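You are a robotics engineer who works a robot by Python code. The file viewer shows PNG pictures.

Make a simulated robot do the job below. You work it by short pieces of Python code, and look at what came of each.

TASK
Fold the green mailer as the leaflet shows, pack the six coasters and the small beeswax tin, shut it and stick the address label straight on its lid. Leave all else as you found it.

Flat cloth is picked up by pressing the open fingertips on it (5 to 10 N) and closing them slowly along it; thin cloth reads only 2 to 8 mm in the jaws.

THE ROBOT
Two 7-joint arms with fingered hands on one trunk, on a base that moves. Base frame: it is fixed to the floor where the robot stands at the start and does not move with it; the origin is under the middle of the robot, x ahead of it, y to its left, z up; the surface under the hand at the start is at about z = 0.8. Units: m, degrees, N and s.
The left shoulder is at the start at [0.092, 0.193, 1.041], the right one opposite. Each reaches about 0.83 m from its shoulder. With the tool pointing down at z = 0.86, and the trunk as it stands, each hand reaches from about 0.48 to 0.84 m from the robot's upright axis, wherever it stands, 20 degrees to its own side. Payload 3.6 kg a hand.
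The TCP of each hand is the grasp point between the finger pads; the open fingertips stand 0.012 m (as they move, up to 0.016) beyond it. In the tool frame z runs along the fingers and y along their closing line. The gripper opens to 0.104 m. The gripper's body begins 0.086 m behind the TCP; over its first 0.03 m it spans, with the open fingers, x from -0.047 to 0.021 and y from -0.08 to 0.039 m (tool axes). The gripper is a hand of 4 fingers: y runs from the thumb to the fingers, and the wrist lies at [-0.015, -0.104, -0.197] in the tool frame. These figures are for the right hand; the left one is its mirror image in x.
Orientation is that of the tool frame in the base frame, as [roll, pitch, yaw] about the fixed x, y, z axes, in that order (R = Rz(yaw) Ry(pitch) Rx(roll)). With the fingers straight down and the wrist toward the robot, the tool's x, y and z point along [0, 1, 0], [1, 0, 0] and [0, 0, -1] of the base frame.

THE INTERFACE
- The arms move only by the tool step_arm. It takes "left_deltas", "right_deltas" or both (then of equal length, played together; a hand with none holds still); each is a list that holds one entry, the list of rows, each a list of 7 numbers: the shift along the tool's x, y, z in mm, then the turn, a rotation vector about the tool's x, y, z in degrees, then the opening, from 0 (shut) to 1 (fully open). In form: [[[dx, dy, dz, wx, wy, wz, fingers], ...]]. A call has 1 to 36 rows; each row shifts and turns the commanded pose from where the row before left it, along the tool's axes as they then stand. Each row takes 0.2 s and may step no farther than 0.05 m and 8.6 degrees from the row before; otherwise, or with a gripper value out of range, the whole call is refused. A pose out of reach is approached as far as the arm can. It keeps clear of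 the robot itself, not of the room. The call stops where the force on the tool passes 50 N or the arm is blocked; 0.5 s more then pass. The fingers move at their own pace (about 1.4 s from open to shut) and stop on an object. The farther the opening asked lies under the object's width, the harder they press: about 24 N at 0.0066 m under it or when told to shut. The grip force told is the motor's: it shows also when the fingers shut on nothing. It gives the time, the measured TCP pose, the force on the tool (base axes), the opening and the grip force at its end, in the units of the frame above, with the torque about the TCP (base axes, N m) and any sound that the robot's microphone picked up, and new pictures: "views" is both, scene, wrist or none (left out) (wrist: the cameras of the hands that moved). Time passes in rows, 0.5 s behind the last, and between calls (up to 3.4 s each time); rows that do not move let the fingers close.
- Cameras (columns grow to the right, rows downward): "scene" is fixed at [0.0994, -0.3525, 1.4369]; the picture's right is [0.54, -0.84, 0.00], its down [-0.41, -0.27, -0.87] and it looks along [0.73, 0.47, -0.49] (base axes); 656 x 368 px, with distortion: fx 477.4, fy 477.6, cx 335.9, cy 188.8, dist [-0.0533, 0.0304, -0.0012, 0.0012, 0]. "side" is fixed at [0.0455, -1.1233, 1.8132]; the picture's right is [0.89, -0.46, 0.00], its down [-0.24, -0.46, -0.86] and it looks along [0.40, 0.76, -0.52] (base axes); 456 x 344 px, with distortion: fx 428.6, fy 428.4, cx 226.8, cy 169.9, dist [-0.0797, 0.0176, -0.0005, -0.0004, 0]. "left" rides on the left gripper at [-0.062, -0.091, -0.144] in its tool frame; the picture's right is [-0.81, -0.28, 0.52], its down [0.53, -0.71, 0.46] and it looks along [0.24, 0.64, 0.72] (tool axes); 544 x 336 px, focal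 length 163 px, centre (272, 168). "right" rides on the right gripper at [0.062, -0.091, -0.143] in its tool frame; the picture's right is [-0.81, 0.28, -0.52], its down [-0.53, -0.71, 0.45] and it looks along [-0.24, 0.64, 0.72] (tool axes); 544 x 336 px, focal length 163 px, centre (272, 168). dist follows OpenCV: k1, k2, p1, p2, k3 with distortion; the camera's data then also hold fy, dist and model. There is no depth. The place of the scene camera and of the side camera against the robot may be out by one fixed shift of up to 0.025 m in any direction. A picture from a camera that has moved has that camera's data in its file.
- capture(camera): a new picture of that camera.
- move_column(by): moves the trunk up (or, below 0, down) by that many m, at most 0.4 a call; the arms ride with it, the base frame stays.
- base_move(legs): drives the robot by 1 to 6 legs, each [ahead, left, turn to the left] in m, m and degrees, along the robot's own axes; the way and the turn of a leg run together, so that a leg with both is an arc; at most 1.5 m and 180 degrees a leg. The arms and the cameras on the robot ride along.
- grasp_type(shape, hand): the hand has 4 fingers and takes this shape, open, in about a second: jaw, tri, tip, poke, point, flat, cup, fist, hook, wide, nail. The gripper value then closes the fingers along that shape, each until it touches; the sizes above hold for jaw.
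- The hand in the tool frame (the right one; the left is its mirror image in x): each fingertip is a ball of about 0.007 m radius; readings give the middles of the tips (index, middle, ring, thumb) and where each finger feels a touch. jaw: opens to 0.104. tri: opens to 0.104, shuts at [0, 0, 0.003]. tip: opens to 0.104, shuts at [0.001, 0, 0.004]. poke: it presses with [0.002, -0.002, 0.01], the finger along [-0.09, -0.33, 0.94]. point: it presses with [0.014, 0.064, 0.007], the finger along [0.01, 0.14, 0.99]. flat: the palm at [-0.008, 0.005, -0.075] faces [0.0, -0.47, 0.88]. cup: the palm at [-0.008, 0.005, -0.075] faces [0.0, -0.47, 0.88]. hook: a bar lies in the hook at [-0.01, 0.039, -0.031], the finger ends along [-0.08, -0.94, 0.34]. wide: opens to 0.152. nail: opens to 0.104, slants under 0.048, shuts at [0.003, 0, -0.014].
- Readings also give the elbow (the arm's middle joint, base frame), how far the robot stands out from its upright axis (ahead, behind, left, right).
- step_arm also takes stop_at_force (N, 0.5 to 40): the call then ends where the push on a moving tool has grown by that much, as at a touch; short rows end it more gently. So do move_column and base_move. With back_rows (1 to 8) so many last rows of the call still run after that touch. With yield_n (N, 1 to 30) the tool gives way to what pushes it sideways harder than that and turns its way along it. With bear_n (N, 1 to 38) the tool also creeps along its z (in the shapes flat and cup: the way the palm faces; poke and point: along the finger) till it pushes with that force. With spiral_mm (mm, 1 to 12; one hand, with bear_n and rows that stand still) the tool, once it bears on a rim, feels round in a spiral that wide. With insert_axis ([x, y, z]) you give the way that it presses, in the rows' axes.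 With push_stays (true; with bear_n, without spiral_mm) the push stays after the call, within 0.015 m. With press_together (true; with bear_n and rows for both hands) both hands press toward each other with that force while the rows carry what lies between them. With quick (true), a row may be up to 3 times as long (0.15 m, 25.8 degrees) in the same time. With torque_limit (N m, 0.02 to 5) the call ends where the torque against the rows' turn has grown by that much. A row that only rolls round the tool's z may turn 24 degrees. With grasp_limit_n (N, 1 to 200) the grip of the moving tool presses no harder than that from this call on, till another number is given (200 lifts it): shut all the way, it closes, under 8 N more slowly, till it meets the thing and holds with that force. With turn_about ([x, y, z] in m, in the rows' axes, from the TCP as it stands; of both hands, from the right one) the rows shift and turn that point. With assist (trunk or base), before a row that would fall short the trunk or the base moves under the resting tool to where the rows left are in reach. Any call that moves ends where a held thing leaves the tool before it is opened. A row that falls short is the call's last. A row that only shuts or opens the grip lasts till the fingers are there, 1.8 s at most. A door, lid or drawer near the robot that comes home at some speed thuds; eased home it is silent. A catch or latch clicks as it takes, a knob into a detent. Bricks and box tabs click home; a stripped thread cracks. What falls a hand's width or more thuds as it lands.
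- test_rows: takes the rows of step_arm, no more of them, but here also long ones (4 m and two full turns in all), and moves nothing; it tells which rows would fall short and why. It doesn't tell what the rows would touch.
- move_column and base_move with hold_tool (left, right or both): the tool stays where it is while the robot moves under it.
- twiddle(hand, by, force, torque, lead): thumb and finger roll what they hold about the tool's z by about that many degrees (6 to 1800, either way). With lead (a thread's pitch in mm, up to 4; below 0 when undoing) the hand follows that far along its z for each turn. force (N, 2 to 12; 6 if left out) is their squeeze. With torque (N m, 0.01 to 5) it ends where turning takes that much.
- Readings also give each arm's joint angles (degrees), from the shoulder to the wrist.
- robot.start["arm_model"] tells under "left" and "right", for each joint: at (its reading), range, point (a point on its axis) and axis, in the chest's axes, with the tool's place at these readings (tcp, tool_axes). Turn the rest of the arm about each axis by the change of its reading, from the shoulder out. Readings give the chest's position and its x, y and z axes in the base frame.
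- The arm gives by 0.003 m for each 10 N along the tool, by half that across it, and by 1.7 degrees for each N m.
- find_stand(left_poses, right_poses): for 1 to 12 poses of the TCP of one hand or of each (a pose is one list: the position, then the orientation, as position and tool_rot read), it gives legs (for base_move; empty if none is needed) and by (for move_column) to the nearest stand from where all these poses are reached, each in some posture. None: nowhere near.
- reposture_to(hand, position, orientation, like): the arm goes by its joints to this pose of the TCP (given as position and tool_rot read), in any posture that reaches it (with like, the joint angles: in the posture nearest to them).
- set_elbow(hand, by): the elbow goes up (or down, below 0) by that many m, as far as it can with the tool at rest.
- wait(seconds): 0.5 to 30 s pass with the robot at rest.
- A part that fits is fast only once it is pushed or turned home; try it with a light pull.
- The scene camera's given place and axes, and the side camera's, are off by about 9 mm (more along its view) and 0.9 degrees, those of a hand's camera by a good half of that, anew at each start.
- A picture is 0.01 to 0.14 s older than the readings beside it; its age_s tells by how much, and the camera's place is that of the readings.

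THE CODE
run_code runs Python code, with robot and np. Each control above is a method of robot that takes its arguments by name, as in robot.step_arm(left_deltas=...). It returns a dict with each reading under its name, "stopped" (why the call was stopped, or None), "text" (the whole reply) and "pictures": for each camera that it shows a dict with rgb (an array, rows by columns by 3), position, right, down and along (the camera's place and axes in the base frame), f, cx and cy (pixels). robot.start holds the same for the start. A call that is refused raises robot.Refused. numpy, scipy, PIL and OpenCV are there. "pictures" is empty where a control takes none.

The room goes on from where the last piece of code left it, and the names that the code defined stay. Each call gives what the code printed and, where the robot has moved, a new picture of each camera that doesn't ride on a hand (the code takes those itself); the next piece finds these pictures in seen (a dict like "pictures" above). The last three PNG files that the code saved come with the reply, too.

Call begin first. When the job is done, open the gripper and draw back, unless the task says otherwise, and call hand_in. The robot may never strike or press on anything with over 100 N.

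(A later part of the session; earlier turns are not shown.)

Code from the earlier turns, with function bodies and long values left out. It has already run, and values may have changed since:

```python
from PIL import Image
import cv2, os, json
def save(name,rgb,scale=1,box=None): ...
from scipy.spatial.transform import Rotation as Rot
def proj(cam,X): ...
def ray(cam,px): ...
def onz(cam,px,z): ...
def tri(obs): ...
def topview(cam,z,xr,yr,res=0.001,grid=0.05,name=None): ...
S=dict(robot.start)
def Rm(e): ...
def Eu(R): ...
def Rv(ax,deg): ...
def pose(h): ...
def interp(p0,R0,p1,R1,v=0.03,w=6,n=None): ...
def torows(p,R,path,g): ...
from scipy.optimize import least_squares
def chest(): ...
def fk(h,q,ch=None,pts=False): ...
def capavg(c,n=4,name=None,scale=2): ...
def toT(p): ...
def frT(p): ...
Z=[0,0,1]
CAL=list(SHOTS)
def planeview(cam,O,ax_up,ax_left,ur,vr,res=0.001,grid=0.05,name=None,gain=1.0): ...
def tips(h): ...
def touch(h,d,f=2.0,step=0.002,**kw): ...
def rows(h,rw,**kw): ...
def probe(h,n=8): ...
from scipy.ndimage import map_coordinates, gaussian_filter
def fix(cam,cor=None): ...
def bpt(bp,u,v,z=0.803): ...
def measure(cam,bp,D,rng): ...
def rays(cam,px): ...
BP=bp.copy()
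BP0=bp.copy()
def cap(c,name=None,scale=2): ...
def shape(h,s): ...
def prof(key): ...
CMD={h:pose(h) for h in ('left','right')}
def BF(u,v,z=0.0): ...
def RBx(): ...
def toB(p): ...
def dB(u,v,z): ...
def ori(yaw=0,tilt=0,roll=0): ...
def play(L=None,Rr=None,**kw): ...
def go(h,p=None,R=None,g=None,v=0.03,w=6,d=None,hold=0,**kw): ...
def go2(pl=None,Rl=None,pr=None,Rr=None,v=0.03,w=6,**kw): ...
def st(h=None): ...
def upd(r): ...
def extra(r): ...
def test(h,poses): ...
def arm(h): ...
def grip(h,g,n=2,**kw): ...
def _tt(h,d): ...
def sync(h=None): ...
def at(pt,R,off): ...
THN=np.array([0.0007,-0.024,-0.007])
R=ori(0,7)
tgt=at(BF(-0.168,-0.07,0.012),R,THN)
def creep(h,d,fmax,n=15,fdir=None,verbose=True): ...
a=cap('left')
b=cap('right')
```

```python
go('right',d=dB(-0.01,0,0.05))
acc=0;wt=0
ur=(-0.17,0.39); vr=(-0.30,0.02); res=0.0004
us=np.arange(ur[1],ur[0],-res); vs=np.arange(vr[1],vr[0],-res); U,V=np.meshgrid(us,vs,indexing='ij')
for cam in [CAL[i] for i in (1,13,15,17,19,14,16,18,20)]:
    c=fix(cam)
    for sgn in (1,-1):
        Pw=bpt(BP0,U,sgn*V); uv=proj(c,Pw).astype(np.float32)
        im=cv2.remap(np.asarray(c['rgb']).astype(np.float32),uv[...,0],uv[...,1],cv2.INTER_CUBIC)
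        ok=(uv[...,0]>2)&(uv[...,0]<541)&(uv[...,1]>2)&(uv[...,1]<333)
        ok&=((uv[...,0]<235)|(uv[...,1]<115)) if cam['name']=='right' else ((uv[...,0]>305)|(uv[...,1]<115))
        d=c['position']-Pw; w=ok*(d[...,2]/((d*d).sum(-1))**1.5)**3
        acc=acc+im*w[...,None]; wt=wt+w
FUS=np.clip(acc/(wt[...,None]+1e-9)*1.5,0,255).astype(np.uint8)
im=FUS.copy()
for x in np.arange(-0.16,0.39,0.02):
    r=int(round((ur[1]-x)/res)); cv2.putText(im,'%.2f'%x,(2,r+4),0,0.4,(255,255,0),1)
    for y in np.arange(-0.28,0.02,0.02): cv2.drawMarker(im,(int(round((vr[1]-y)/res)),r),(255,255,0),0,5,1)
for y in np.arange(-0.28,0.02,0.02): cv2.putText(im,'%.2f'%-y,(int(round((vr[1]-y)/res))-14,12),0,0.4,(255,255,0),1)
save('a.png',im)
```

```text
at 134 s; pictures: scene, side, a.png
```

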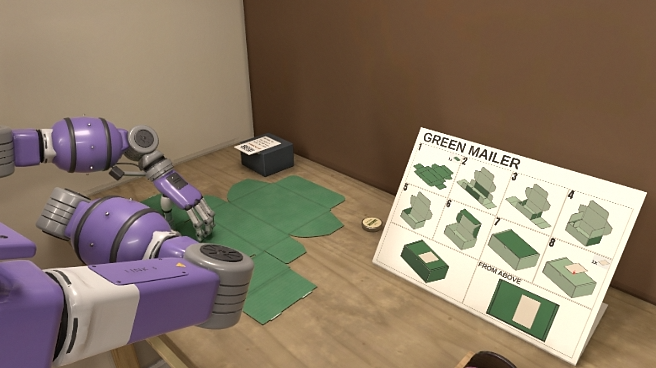

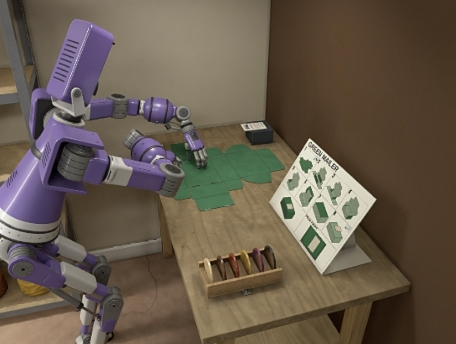

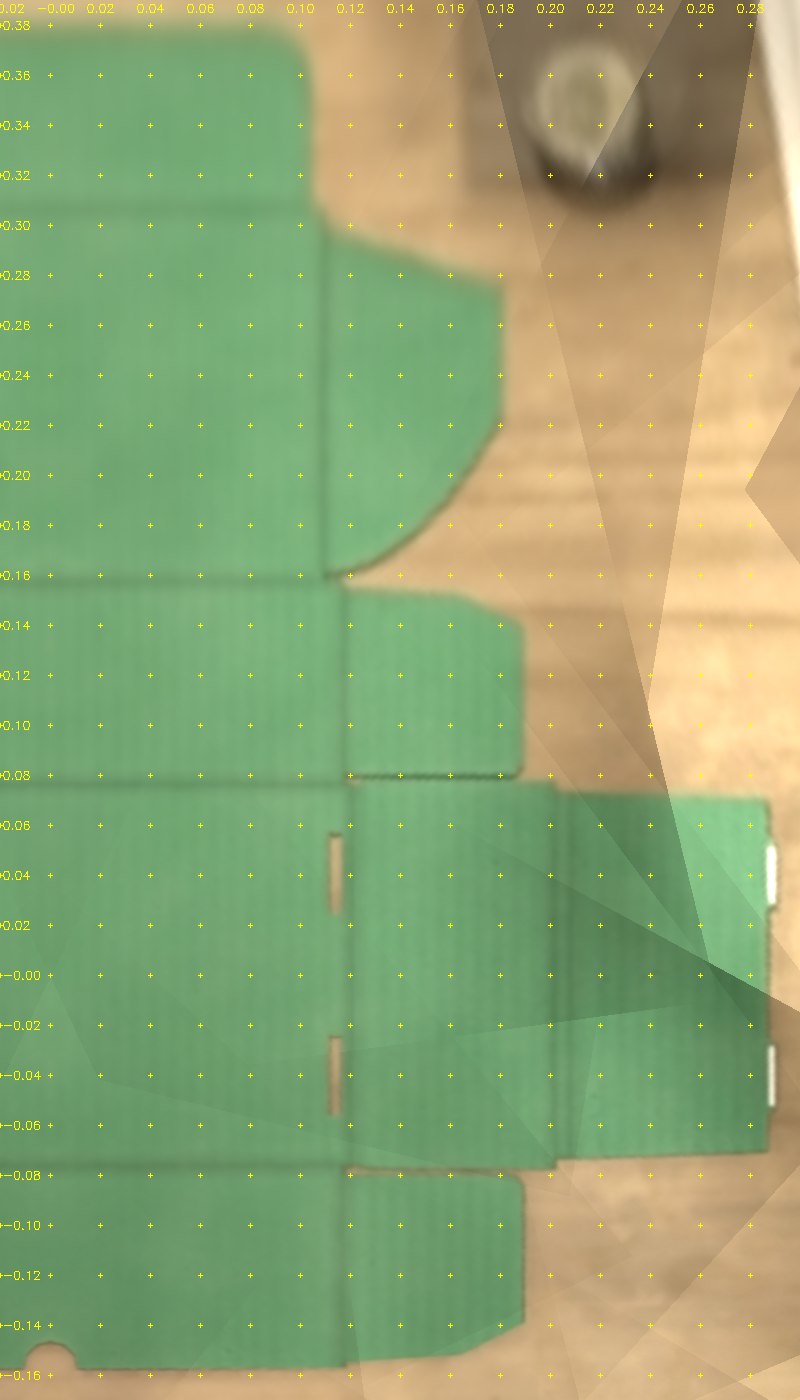

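```python
A_=0.0764;B_=0.1202;BE=0.117;HF=0.1573;LT=0.3064;TE=0.3806;TW=0.104;BL=0.1093;S1=0.2025;S2=0.2088;SE=0.2866
PAN={}
def addp(n,par,hp,ax,poly,hinge_edges=()):
    PAN[n]=dict(par=par,hp=np.array([*hp,0.0]),ax=np.array([*ax,0.0]),poly=np.array([[*q,0.0] for q in poly]))
addp('floor',None,(0,0),(0,1),[(-A_,-B_),(A_,-B_),(A_,B_),(-A_,B_)])
addp('F','floor',(-A_,0),(0,1),[(-A_,-BE),(-HF,-BE),(-HF,-0.0105),(-0.150,-0.0075),(-0.147,0),(-0.150,0.0075),(-HF,0.0105),(-HF,BE),(-A_,BE)])
addp('K','floor',(A_,0),(0,-1),[(A_,-BE),(HF,-BE),(HF,BE),(A_,BE)])
addp('lid','K',(HF,0),(0,-1),[(HF,-BL),(LT,-BL),(LT,BL),(HF,BL)])
addp('tuck','lid',(LT,0),(0,-1),[(LT,-TW),(0.362,-TW),(0.375,-0.099),(TE,-0.086),(TE,0.086),(0.375,0.099),(0.362,TW),(LT,TW)])
for s,n in ((1,'l'),(-1,'r')):
    for t,w in ((-1,'F'),(1,'K')):
        addp('e'+w+n,w,(0,s*BE),(s,0),[(t*u,s*v) for u,v in [(0.080,BE),(0.080,0.186),(0.083,0.189),(0.139,0.189),(0.152,0.163),(0.1545,BE)]])
    addp('d'+n,'lid',(0,s*BL),(s,0),[(u,s*v) for u,v in [(0.160,BL),(0.165,0.128),(0.178,0.148),(0.197,0.165),(0.221,0.1804),(0.275,0.1804),(0.299,BL)]])
    addp('o'+n,'floor',(0,s*B_),(s,0),[(-0.0777,s*B_),(-0.0777,s*S1),(0.0777,s*S1),(0.0777,s*B_)])
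    addp('s'+n,'o'+n,(0,s*S1),(s,0),[(-0.0737,s*S1),(-0.0735,s*S2),(0.0735,s*S2),(0.0737,s*S1)])
    addp('i'+n,'s'+n,(0,s*S2),(s,0),[(-0.0735,s*S2),(-0.0707,s*SE),(0.0707,s*SE),(0.0735,s*S2)])
ANG={n:0.0 for n in PAN if n!='floor' and n[0]!='s'}   # 'il','ir': whole roll-over angle, shared by both creases
def frames(bp=None,ang=None):
    bp=BP if bp is None else bp; ang=ANG if ang is None else ang
    T={'floor':(Rv(Z,np.degrees(bp[2])),np.array([bp[0],bp[1],0.8015]))}
    for n,p in PAN.items():
        if n=='floor': continue
        a=ang['i'+n[1]]/2 if n[0] in 'si' else ang[n]
        R0,t0=T[p['par']]; Rh=Rot.from_rotvec(p['ax']*np.radians(a)).as_matrix()
        T[n]=(R0@Rh,t0+R0@(p['hp']-Rh@p['hp']))
    return T
def PP(n,u,v,h=0.0,ang=None,T=None):
    R,t=(T or frames(None,ang))[n]; return R@np.array([u,v,h])+t
from matplotlib.path import Path as MPath
def visible(cam,Pw,T,skip):
    o=np.asarray(cam['position']); vis=np.ones(len(Pw),bool)
    for n,p in PAN.items():
        R,t=T[n]; ol=(o-t)@R; pl=(Pw-t)@R
        den=ol[2]-pl[:,2]; s=ol[2]/np.where(abs(den)<1e-9,1e-9,den)
        L=np.linalg.norm(pl-ol,axis=1); q=ol+(pl-ol)*s[:,None]
        vis&=~((s>0)&((1-s)*L>0.005)&(abs(pl[:,2])>0.002)&(skip!=n)&MPath(p['poly'][:,:2]).contains_points(q[:,:2]))
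    return vis
def samples(step=0.006):
    out=[]
    for n,p in PAN.items():
        P_=p['poly']; c=P_.mean(0)
        for i in range(len(P_)):
            a,b=P_[i],P_[(i+1)%len(P_)]; L=np.linalg.norm(b-a); k=max(1,int(L/step)); tg=(b-a)/L
            for j in range(k): out.append((n,a+(b-a)*(j+.5)/k,tg,L))
    return np.array([o[0] for o in out]),np.array([o[1] for o in out]),np.array([o[2] for o in out]),np.array([o[3] for o in out])
SN,SP,STG,SL=samples(); FN,FP,_,_=samples(0.002)
def world(T,N,Pl,vec=False):
    W=np.zeros_like(Pl)
    for n in PAN:
        m=N==n; W[m]=Pl[m]@T[n][0].T+(0 if vec else T[n][1])
    return W
def overlay(cam,name=None,scale=2,box=None,gain=1.3,hidden=False):
    T=frames(); W=world(T,FN,FP); v=visible(cam,W,T,FN); uv=proj(cam,W)
    front=(W-cam['position'])@cam['along']>0.02
    im=cv2.resize(np.clip(np.asarray(cam['rgb'])*gain,0,255).astype(np.uint8),None,fx=scale,fy=scale,interpolation=cv2.INTER_CUBIC)
    for q,vv,f in zip((uv+0.5)*scale-0.5,v,front):
        if f and abs(q).max()<1e4 and (vv or hidden): cv2.circle(im,(int(round(q[0])),int(round(q[1]))),0,(255,40,255) if vv else (255,255,0),-1)
    if box: im=im[int(box[1]*scale):int(box[3]*scale),int(box[0]*scale):int(box[2]*scale)]
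    if name: Image.fromarray(im).save(name)
    return im
def greenness(cam):
    im=np.asarray(cam['rgb'],float); return (im[...,1]-im[...,0])/(im.sum(-1)+40)*3
HM={'left':MPath([(0,120),(105,140),(200,118),(235,120),(275,150),(275,178),(250,185),(302,245),(300,272),(265,272),(205,225),(165,255),(105,336),(0,336)]),
    'right':MPath([(544,115),(450,135),(335,115),(305,120),(268,155),(270,205),(238,250),(240,278),(290,268),(345,225),(400,270),(410,336),(544,336)])}
def track(cams,free,pose_free=True,rngs=(14,8,4,3),verbose=True):
    global BP
    for rg in rngs:
        T=frames(); W=world(T,SN,SP); TG=world(T,SN,STG,True); OBS=[]
        for cam in cams:
            g=greenness(cam); H,Wd=g.shape
            uv=proj(cam,W); t2=proj(cam,W+TG*0.001)-uv; t2/=np.linalg.norm(t2,axis=1)[:,None]+1e-9; nr=np.stack([-t2[:,1],t2[:,0]],1)
            ok=visible(cam,W,T,SN)&((W-cam['position'])@cam['along']>0.03)&(uv[:,0]>4)&(uv[:,1]>4)&(uv[:,0]<Wd-5)&(uv[:,1]<H-5)&(SL>0.012)
            if cam['name'] in HM: ok&=~HM[cam['name']].contains_points(uv)
            # keep silhouette points only
            m=np.zeros((H*2,Wd*2),np.uint8)
            for n,p in PAN.items():
                w=p['poly']@T[n][0].T+T[n][1]
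                if ((w-cam['position'])@cam['along']).min()>0.02: cv2.fillPoly(m,[np.clip((proj(cam,w)+.5)*2-.5,-2e4,2e4).round().astype(np.int32)],1)
            f=lambda A,q,k=1,o=1:map_coordinates(A,[(q[...,1]+.5)*k-.5,(q[...,0]+.5)*k-.5],order=o,mode='nearest')
            a=f(m,uv+2.5*nr,2,0); b=f(m,uv-2.5*nr,2,0); ok&=a!=b
            nr=np.where((a>b)[:,None],-nr,nr)   # outward
            idx=np.where(ok)[0]; o=np.arange(-rg-2,rg+2.01,0.5)
            pr=f(g,uv[idx,None,:]+o[None,:,None]*nr[idx,None,:])
            keep=[];tg=[]
            for i,p in zip(idx,pr):
                k=np.where((p[:-1]>=0.09)&(p[1:]<0.09))[0]; k=k[(k>=4)&(k<len(o)-5)]
                k=[j for j in k if p[j-4]>0.2 and p[j+5]<-0.03]
                if not k: continue
                j=min(k,key=lambda j:abs(o[j])); keep.append(i); tg.append(uv[i]+nr[i]*(o[j]+0.5*(p[j]-0.09)/(p[j]-p[j+1])))
            if keep:
                keep=np.array(keep); NW=world(T,SN[keep],np.tile([0,0,1.0],(len(keep),1)),True)
                # the card is 3 mm thick: the outline is made by whichever face lies farther out
                off=abs(((proj(cam,W[keep]+NW*0.0015)-uv[keep])*nr[keep]).sum(1))
                OBS.append((cam,keep,np.array(tg),nr[keep],off*0.3))
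        x0=np.array([*(BP*[1000,1000,57.3]),*[ANG[k] for k in free]])
        def res(x):
            an=dict(ANG); an.update(zip(free,x[3:])); Tt=frames(x[:3]/[1000,1000,57.3] if pose_free else BP,an); Ww=world(Tt,SN,SP)
            return np.concatenate([((proj(c,Ww[k])-t)*n).sum(1)+of for c,k,t,n,of in OBS]+[(x-x0)*0.03])
        sol=least_squares(res,x0,loss='cauchy',f_scale=max(0.7,rg/5))
        if pose_free: BP=sol.x[:3]/[1000,1000,57.3]
        ANG.update(zip(free,map(float,sol.x[3:])))
    sd=np.sqrt(np.diag(np.linalg.inv(sol.jac.T@sol.jac)))
    if verbose: print('BP',BP[:2],'yaw %.2f'%np.degrees(BP[2]),'sd',sd[:3].round(1),{k:'%.1f~%.1f'%(ANG[k],s) for k,s in zip(free,sd[3:])},'n',[len(o[1]) for o in OBS],'med %.2f'%np.median(abs(sol.fun)))
def look(free=(),pose_free=True,cams=('left','right','scene'),show=True,**kw):
    global LC
    LC={c:cap(c) for c in cams}
    if free is not None: track(list(LC.values()),list(free),pose_free,**kw)
    if show: draw()
def draw(**kw):
    for c,cam in LC.items():
        if c=='scene': overlay(cam,'s.png',3,(30,60,400,368),1.0,**kw)
        elif c=='side': overlay(cam,'sd.png',5,(120,70,320,240),1.2,**kw)
        else: overlay(cam,c[0]+'.png',2,**kw)
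BP=BP+np.array([0.003,0,np.radians(3)])
look(['F'])
```

```text
Traceback (most recent call last):
  File "code23", line 30, in <module>
    from matplotlib.path import Path as MPath
ModuleNotFoundError: No module named 'matplotlib'
at 134 s; pictures: none, as the robot has not moved
```

```python
class MPath:
    def __init__(s,p): s.p=np.asarray(p,float)
    def contains_points(s,q):
        a=s.p; b=np.roll(a,-1,0); x=q[:,0:1]; y=q[:,1:2]
        dy=np.where(b[:,1]==a[:,1],1e-12,b[:,1]-a[:,1])
        return ((((a[:,1]>y)!=(b[:,1]>y))&(x<(b[:,0]-a[:,0])*(y-a[:,1])/dy+a[:,0])).sum(1)%2)==1
def visible(cam,Pw,T,skip):
    o=np.asarray(cam['position']); vis=np.ones(len(Pw),bool)
    for n,p in PAN.items():
        R,t=T[n]; ol=(o-t)@R; pl=(Pw-t)@R
        den=ol[2]-pl[:,2]; s=ol[2]/np.where(abs(den)<1e-9,1e-9,den)
        L=np.linalg.norm(pl-ol,axis=1); q=ol+(pl-ol)*s[:,None]
        vis&=~((s>0)&((1-s)*L>0.005)&(abs(pl[:,2])>0.002)&(skip!=n)&MPath(p['poly'][:,:2]).contains_points(q[:,:2]))
    return vis
def samples(step=0.006):
    out=[]
    for n,p in PAN.items():
        P_=p['poly']
        for i in range(len(P_)):
            a,b=P_[i],P_[(i+1)%len(P_)]; L=np.linalg.norm(b-a); k=max(1,int(L/step)); tg=(b-a)/L
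            for j in range(k): out.append((n,a+(b-a)*(j+.5)/k,tg,L))
    return np.array([o[0] for o in out]),np.array([o[1] for o in out]),np.array([o[2] for o in out]),np.array([o[3] for o in out])
SN,SP,STG,SL=samples(); FN,FP,_,_=samples(0.002)
def world(T,N,Pl,vec=False):
    W=np.zeros_like(Pl)
    for n in PAN:
        m=N==n; W[m]=Pl[m]@T[n][0].T+(0 if vec else T[n][1])
    return W
def overlay(cam,name=None,scale=2,box=None,gain=1.3,hidden=False):
    T=frames(); W=world(T,FN,FP); v=visible(cam,W,T,FN); uv=proj(cam,W)
    front=(W-cam['position'])@cam['along']>0.02
    im=cv2.resize(np.clip(np.asarray(cam['rgb'])*float(gain),0,255).astype(np.uint8),None,fx=scale,fy=scale,interpolation=cv2.INTER_CUBIC)
    for q,vv,f in zip((uv+0.5)*scale-0.5,v,front):
        if f and abs(q).max()<1e4 and (vv or hidden): cv2.circle(im,(int(round(q[0])),int(round(q[1]))),1,(255,40,255) if vv else (255,255,0),-1)
    if box: im=im[int(box[1]*scale):int(box[3]*scale),int(box[0]*scale):int(box[2]*scale)]
    if name: Image.fromarray(im).save(name)
    return im
FN,FP,_,_=samples(0.005)
def greenness(cam):
    im=np.asarray(cam['rgb'],float); return (im[...,1]-im[...,0])/(im.sum(-1)+40)*3
HM={'left':MPath([(0,120),(105,140),(200,118),(235,120),(275,150),(275,178),(250,185),(302,245),(300,272),(265,272),(205,225),(165,255),(105,336),(0,336)]),
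    'right':MPath([(544,115),(450,135),(335,115),(305,120),(268,155),(270,205),(238,250),(240,278),(290,268),(345,225),(400,270),(410,336),(544,336)])}
def track(cams,free,pose_free=True,rngs=(14,8,4,3),verbose=True):
    global BP
    for rg in rngs:
        T=frames(); W=world(T,SN,SP); TG=world(T,SN,STG,True); OBS=[]
        for cam in cams:
            g=greenness(cam); H,Wd=g.shape
            uv=proj(cam,W); t2=proj(cam,W+TG*0.001)-uv; t2/=np.linalg.norm(t2,axis=1)[:,None]+1e-9; nr=np.stack([-t2[:,1],t2[:,0]],1)
            ok=visible(cam,W,T,SN)&((W-cam['position'])@cam['along']>0.03)&(uv[:,0]>4)&(uv[:,1]>4)&(uv[:,0]<Wd-5)&(uv[:,1]<H-5)&(SL>0.012)
            if cam['name'] in HM: ok&=~HM[cam['name']].contains_points(uv)
            m=np.zeros((H*2,Wd*2),np.uint8)
            for n,p in PAN.items():
                w=p['poly']@T[n][0].T+T[n][1]
                if ((w-cam['position'])@cam['along']).min()>0.01: cv2.fillPoly(m,[np.clip((proj(cam,w)+.5)*2-.5,-2e4,2e4).round().astype(np.int32)],1)
            f=lambda A,q,k=1,o=1:map_coordinates(A,[(q[...,1]+.5)*k-.5,(q[...,0]+.5)*k-.5],order=o,mode='nearest')
            a=f(m,uv+2.5*nr,2,0); b=f(m,uv-2.5*nr,2,0); ok&=a!=b
            nr=np.where((a>b)[:,None],-nr,nr)
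            idx=np.where(ok)[0]; o=np.arange(-rg-2,rg+2.01,0.5)
            pr=f(g,uv[idx,None,:]+o[None,:,None]*nr[idx,None,:])
            keep=[];tg=[]
            for i,p in zip(idx,pr):
                k=np.where((p[:-1]>=0.09)&(p[1:]<0.09))[0]; k=k[(k>=4)&(k<len(o)-5)]
                k=[j for j in k if p[j-4]>0.2 and p[j+5]<-0.02]
                if not k: continue
                j=min(k,key=lambda j:abs(o[j])); keep.append(i); tg.append(uv[i]+nr[i]*(o[j]+0.5*(p[j]-0.09)/(p[j]-p[j+1])))
            if keep:
                keep=np.array(keep); OBS.append((cam,keep,np.array(tg),nr[keep]))
        x0=np.array([*(BP*[1000,1000,57.3]),*[ANG[k] for k in free]])
        sides=[]
        for c,k,t,n in OBS:
            NW=world(T,SN[k],np.tile([0,0,1.0],(len(k),1)),True); sides.append(NW*np.sign(((c['position']-W[k])*NW).sum(1))[:,None]*0.0013)
        def res(x):
            an=dict(ANG); an.update(zip(free,x[3:])); Tt=frames(x[:3]/[1000,1000,57.3] if pose_free else BP,an); Ww=world(Tt,SN,SP)
            return np.concatenate([((proj(c,Ww[k]+of)-t)*n).sum(1) for (c,k,t,n),of in zip(OBS,sides)]+[(x-x0)*0.03])
        sol=least_squares(res,x0,loss='cauchy',f_scale=max(0.7,rg/5))
        if pose_free: BP=sol.x[:3]/[1000,1000,57.3]
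        ANG.update(zip(free,map(float,sol.x[3:])))
    sd=np.sqrt(np.diag(np.linalg.inv(sol.jac.T@sol.jac+1e-4*np.eye(len(x0)))))
    if verbose: print('BP',BP[:2],'yaw %.2f'%np.degrees(BP[2]),'sd',sd[:3].round(1),{k:'%.1f~%.1f'%(ANG[k],s) for k,s in zip(free,sd[3:])},'n',[len(o[1]) for o in OBS],'med %.2f'%np.median(abs(sol.fun)))
def look(free=(),pose_free=True,cams=('left','right','scene'),show=True,**kw):
    global LC
    LC={c:cap(c) for c in cams}
    if free is not None: track(list(LC.values()),list(free),pose_free,**kw)
    if show: draw()
def draw(**kw):
    for c,cam in LC.items():
        if c=='scene': overlay(cam,'s.png',3,(30,60,400,368),1.0,**kw)
        elif c=='side': overlay(cam,'sd.png',5,(120,70,320,240),1.2,**kw)
        else: overlay(cam,c[0]+'.png',2,**kw)
BP=BP+np.array([0.003,0,np.radians(3)])
look(['F'])
```

```text
BP [0.6835 0.3762] yaw -8.78 sd [0.1 0.3 0.1] {'F': '0.8~0.2'} n [153, 165, 207] med 0.27
at 134 s; pictures: l.png, r.png, s.png
```

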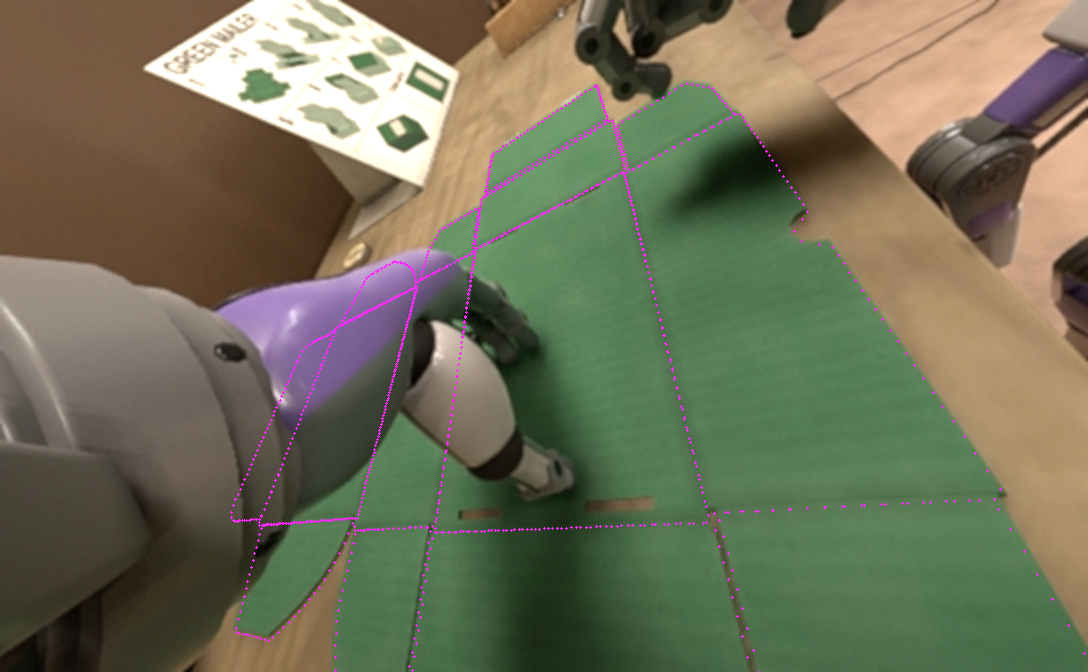

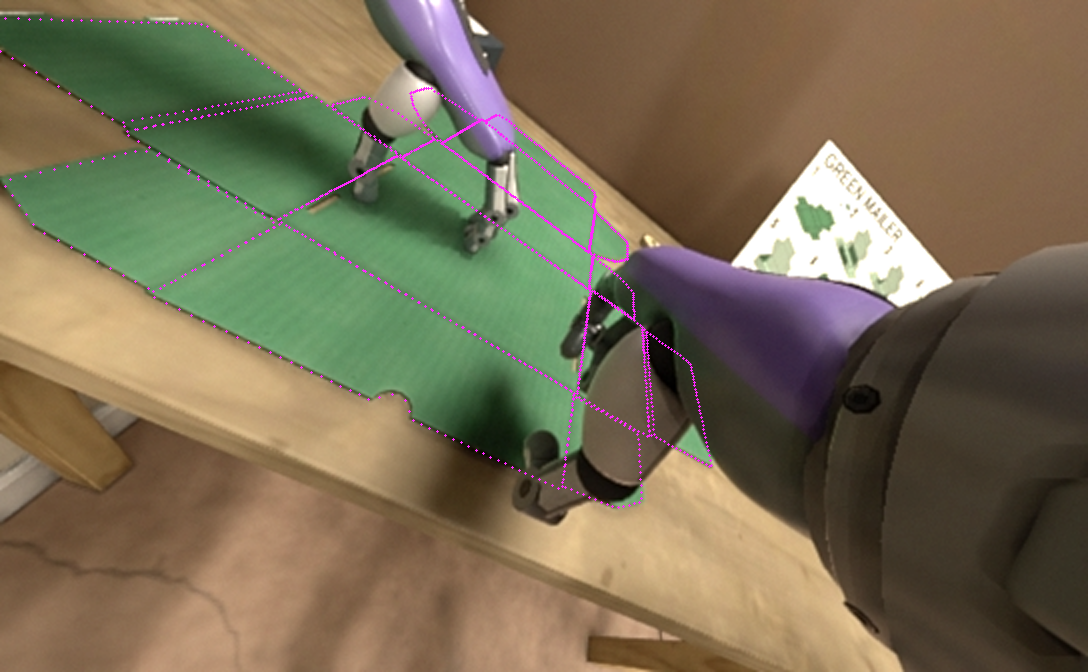

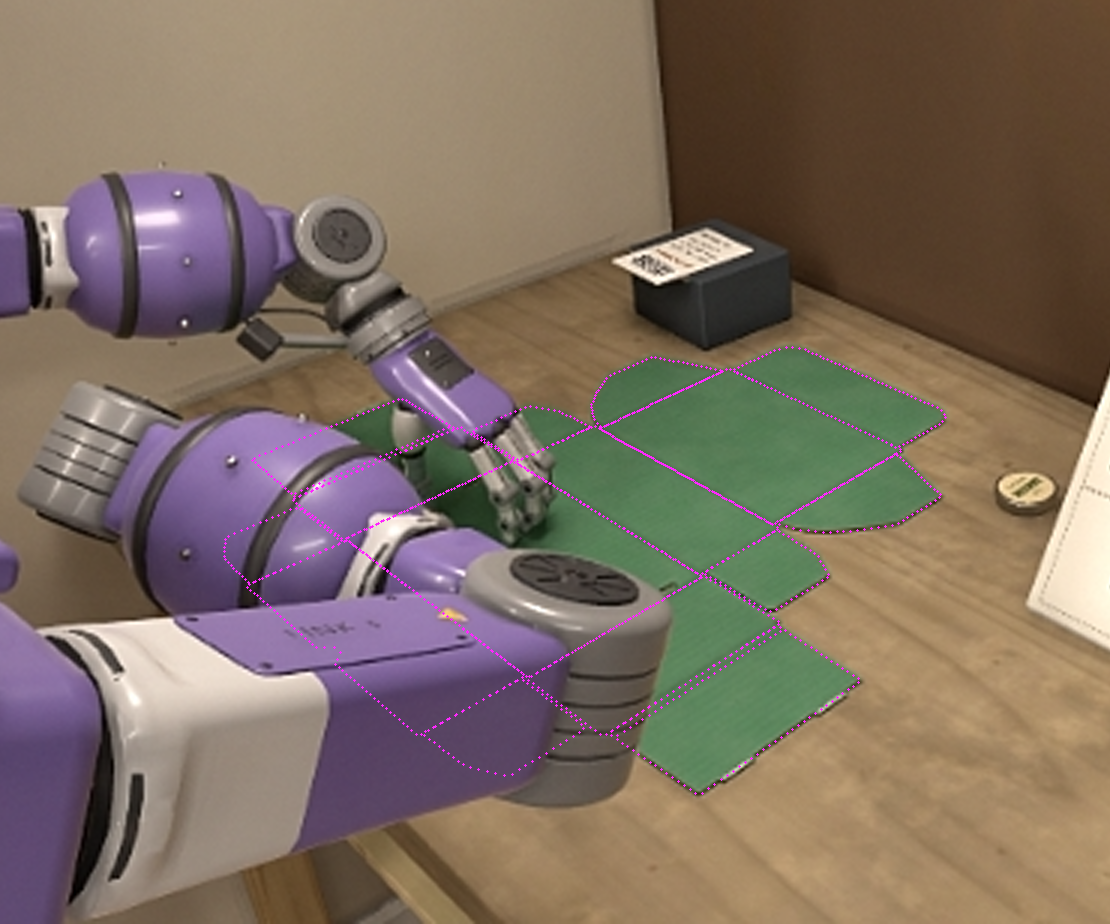

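```python
def press(h,f,step=0.0015,n=20,fdir=(0,0,1),k=2500):
    fdir=np.asarray(fdir,float)
    for i in range(n):
        if h+'_mean force' not in S: go(h,hold=2)
        F=np.array(S[h+'_mean force'])@fdir
        if abs(F-f)<max(0.8,0.12*f): break
        go(h,d=-fdir*np.clip((f-F)/k,-2*step,2*step),v=0.0015,hold=3)
    st(h)
go('left',d=[0,0,0.02],v=0.01)
go('left',BF(0.012,0.02,0.024),ori(-70),g=0.95,hold=3)
go('left',BF(0.012,0.02,0.014),v=0.002,hold=3); press('left',16)
THN=np.array([-0.002,-0.0256,-0.006])
R=ori(0,6)
tgt=at(BF(-0.165,-0.03,0.006),R,THN)
go('right',tgt+[0,0,0.02],R); go('right',tgt,R,v=0.007,hold=1)
go('right',d=[0,0,-0.005],v=0.002,hold=3); press('right',1.5,0.0006)
look(['F'],show=False)
go('right',d=dB(0.006,0,0),v=0.002,hold=3)
press('right',7,0.001,fdir=dB(-1,0,0)); st('left')
p,R=pose('right'); print('nail at',toB(p+R@THN))
look(['F'])
```

```text
STOPPED: stopped in row 2 (left hand): the held thing left the tool; the commanded pose is now the measured one
  L B [0.0127 0.0208 0.0137] err mm [ 0.7  0.8 10. ] deg 1.4 F_B [-4.2  4.1 15.5] w 0.0948 gf 0.1 touch [None, [0.0085, 0.0595, 0.0117], None, [-0.0025, -0.0585, 0.0093]]
  R B [-0.1405 -0.0268 -0.0031] err mm [-1.6  1.2  1.3] deg 0.3 F_B [-0.  -0.3  1. ] w 0.0468 gf 0.1 touch [None, None, None, [-0.003, -0.0339, -0.0078]]
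BP [0.6833 0.3757] yaw -8.79 sd [0.1 0.3 0.1] {'F': '0.2~0.2'} n [97, 144, 232] med 0.27
  R B [-0.128  -0.0262 -0.0027] err mm [-2.6  1.3  1.7] deg 0.4 F_B [-6.9 -0.1  2.2] w 0.0471 gf 0.1 touch [None, None, None, [-0.0017, -0.0275, -0.0073]]
  L B [0.0142 0.0192 0.0134] err mm [ 2.1 -1.3  9.7] deg 1.3 F_B [ 0.4  1.3 13.6] w 0.091 gf 0.0 touch [None, [0.0082, 0.0582, 0.0121], None, [-0.0031, -0.0586, 0.0084]]
nail at [-0.1541 -0.0282  0.0007]
BP [0.6834 0.376 ] yaw -8.76 sd [0.1 0.3 0.1] {'F': '0.5~0.2'} n [94, 135, 225] med 0.25
at 160 s; pictures: scene, side, l.png, r.png, s.png
```

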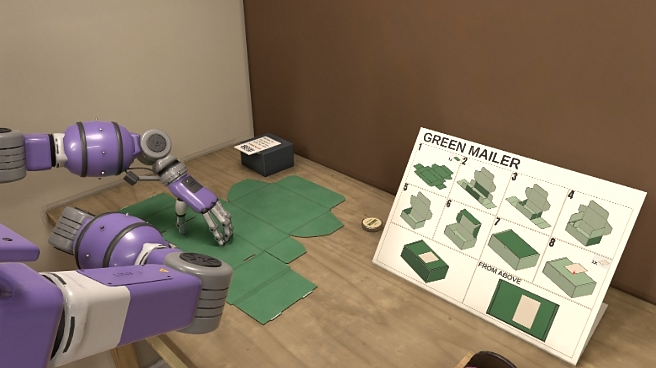

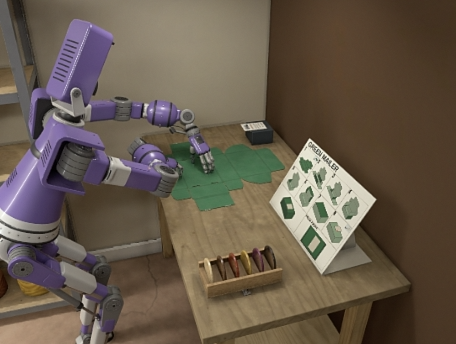

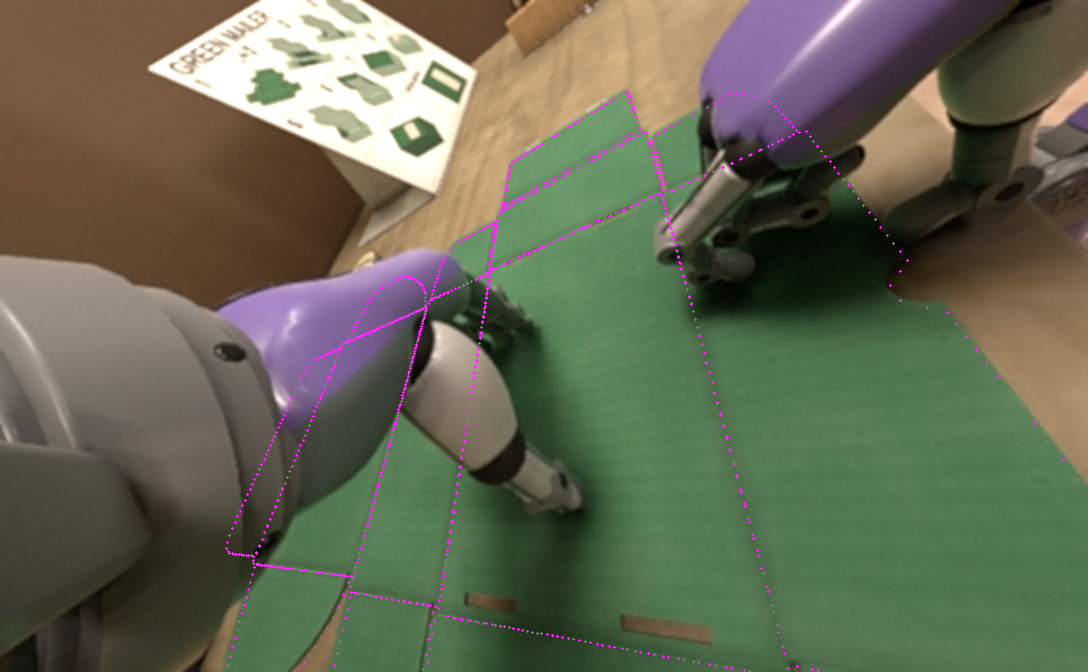

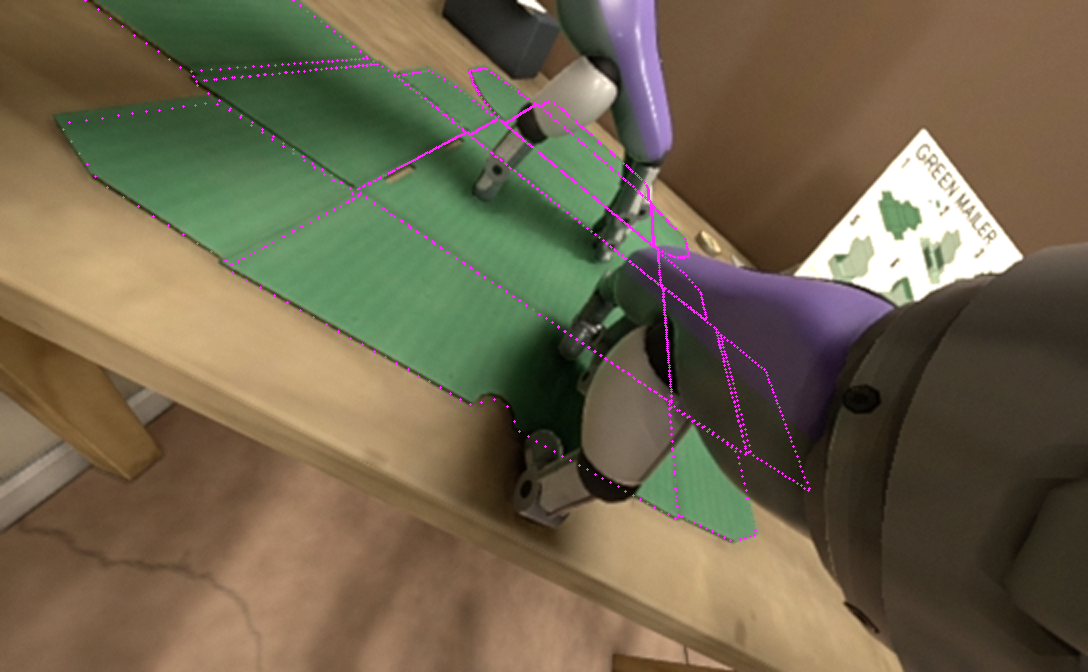

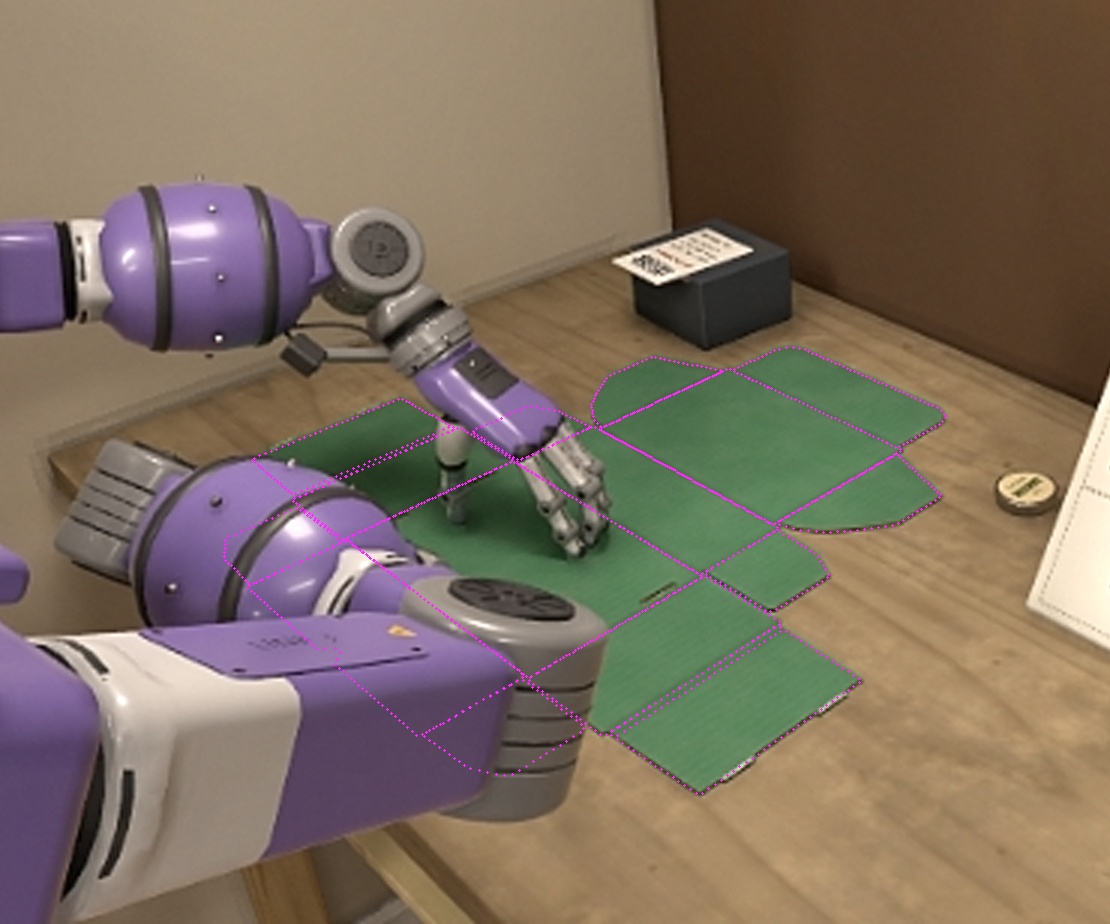

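```python
def FB(h): return np.array(S[h+'_mean force'])
def arc(h,Hp,ax,off,dths,fr=6,follow=0.0,k=2500,lost=1.5):
    # turn the tool point 'off' about the hinge, keep a radial push fr
    ax=np.asarray(ax,float); tot=0
    for dth in dths:
        p,R=CMD[h]; c=p+R@off; r=c-Hp; along=ax*(r@ax); r=r-along; e=r/np.linalg.norm(r)
        Fr=FB(h)@e
        r2=Rv(ax,dth)@(r+e*np.clip((Fr-fr)/k,-0.001,0.001))
        R2=Rv(ax,dth*follow)@R
        go(h,at(Hp+along+r2,R2,off),R2,v=0.003,hold=2)
        tot+=dth; e=r2/np.linalg.norm(r2); F=FB(h)
        pm,Rm_=pose(h)
        print('%.0f r %.4f Fr %.1f Ft %.1f'%(tot,np.linalg.norm(r2),F@e,F@np.cross(ax,e)),'pt',toB(pm+Rm_@off),S.get(h+'_touch'))
        if F@e<lost: print('lost'); return False
    return True
ok=arc('right',BF(-A_,0,0.0015),dB(0,1,0),THN,[1.5,1.5,2,2,3,3,3,4],fr=7)
look(['F'])
```

```text
2 r 0.0752 Fr 7.3 Ft -0.1 pt [-0.1542 -0.029   0.0015] [None, None, None, [-0.0016, -0.0265, -0.0066]]
3 r 0.0753 Fr 6.3 Ft -1.1 pt [-0.1554 -0.029   0.0017] [None, None, None, [-0.0018, -0.0253, -0.0071]]
5 r 0.0750 Fr 6.5 Ft -1.2 pt [-0.1552 -0.0304  0.0051] [None, None, None, [-0.0019, -0.0262, -0.0056]]
7 r 0.0748 Fr 6.0 Ft -1.8 pt [-0.154  -0.0304  0.0075] [None, None, None, [-0.0032, -0.0266, -0.0067]]
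10 r 0.0744 Fr 0.3 Ft 0.3 pt [-0.1508 -0.0297  0.0113] None
lost
BP [0.6848 0.3754] yaw -8.52 sd [0.1 0.3 0.1] {'F': '-0.2~0.2'} n [95, 148, 222] med 0.22
at 168 s; pictures: scene, side, l.png, r.png, s.png
```

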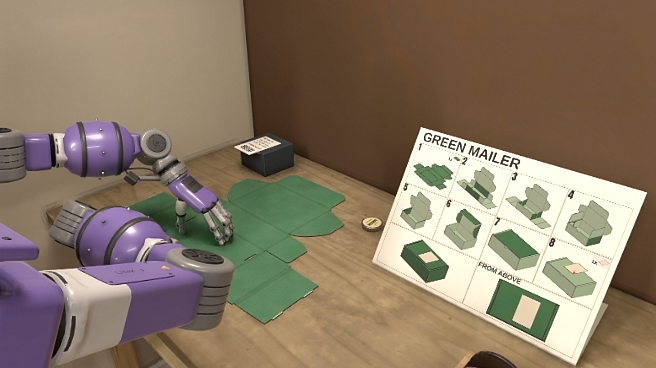

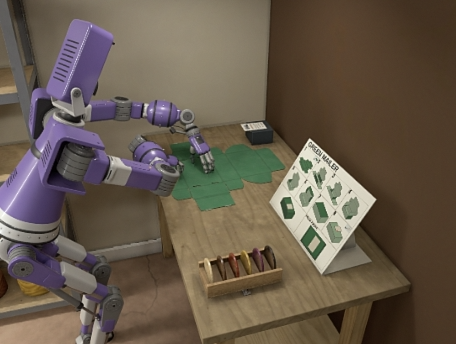

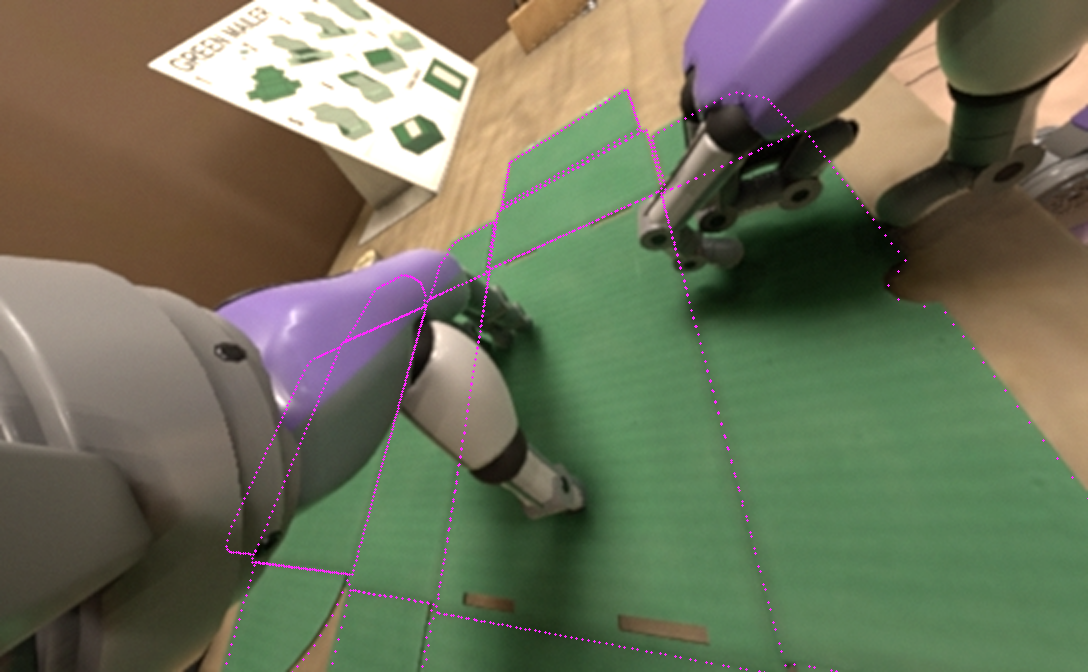

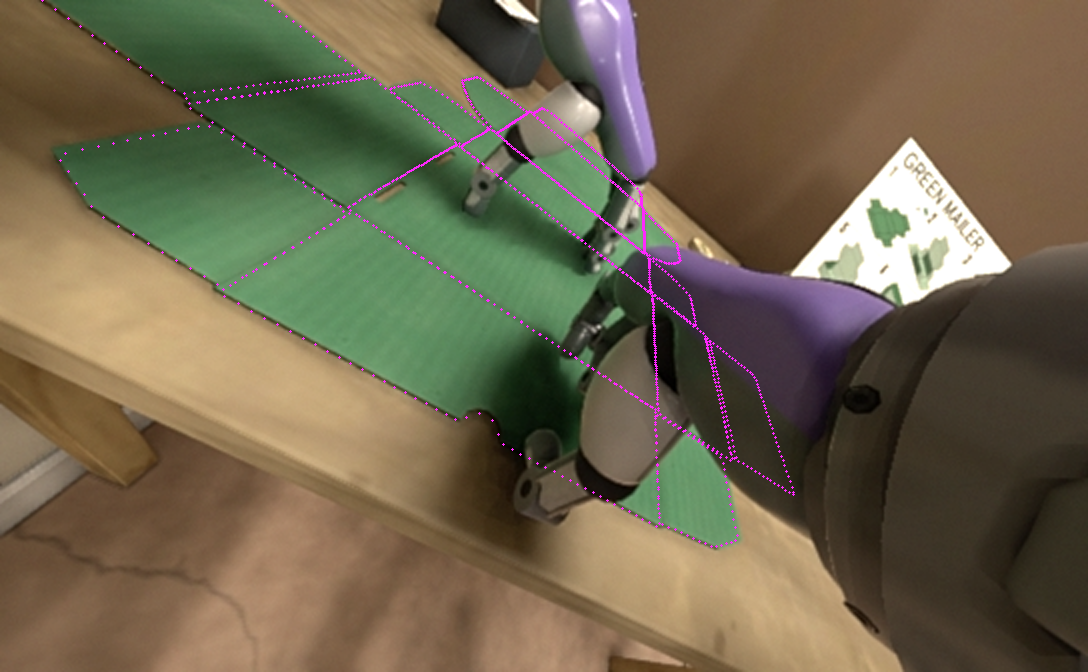

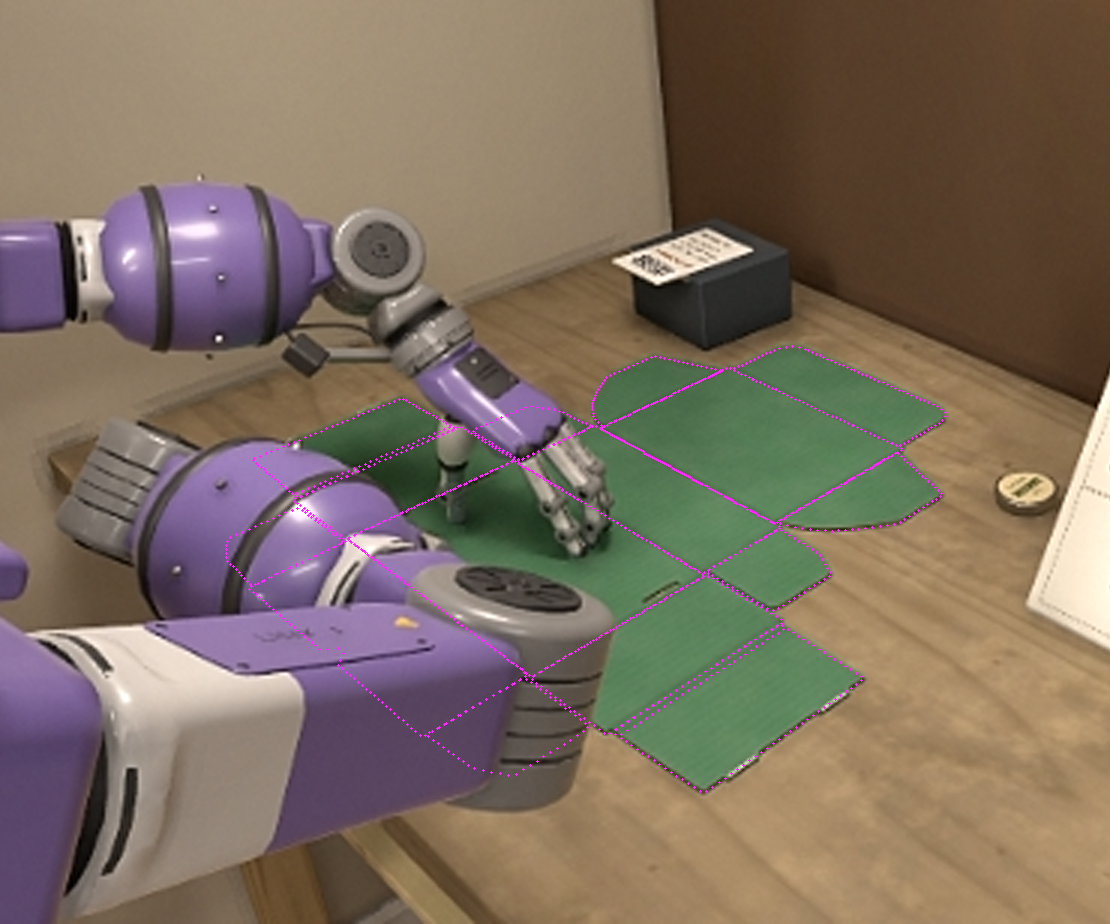

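```python
_go=go
def go(h,p=None,R=None,g=None,v=0.03,w=6,d=None,hold=0,**kw):
    p0,R0=CMD[h]; p=p0.copy() if p is None else np.asarray(p,float)
    if d is not None: p=p+np.asarray(d,float)
    R=R0 if R is None else R
    r=_go(h,p,R,g,v,w,None,hold,**kw)
    if r['stopped'] and 'left the tool' in r['stopped'] and not HOLD.get(h): r=_go(h,p,R,g,v,w,None,hold,**kw)
    return r
HOLD={}
go('right',d=dB(0,-0.02,0.06)); go('right',BF(-0.10,-0.25,0.12),ori(20))
press('left',8); b0=BP.copy()
go('left',d=dB(-0.02,0,0),v=0.003,hold=3); st('left')
look([],show=False); print((BP-b0)[:2]@RBx()[:2,:2])
c=LC['right']; save('r.png',c['rgb'],2)
```

```text
L B [0.0128 0.019  0.013 ] err mm [ 2.2 -1.5  5.6] deg 1.2 F_B [1.2 0.4 8.7] w 0.0888 gf 0.1 touch [None, [0.0096, 0.0592, 0.0117], None, [-0.0049, -0.0585, 0.0089]]
  L B [-0.007   0.0182  0.0123] err mm [ 2.4 -2.3  4.9] deg 1.3 F_B [ 3.5 -0.6  8.7] w 0.0945 gf 0.0 touch [None, [0.0092, 0.0581, 0.0113], None, [0.0001, -0.0585, 0.0091]]
BP [0.6852 0.3754] yaw -8.62 sd [0.2 0.3 0.1] {} n [122, 236, 197] med 0.26
[0.0004 0.0001]
at 180 s; pictures: scene, side, r.png
```

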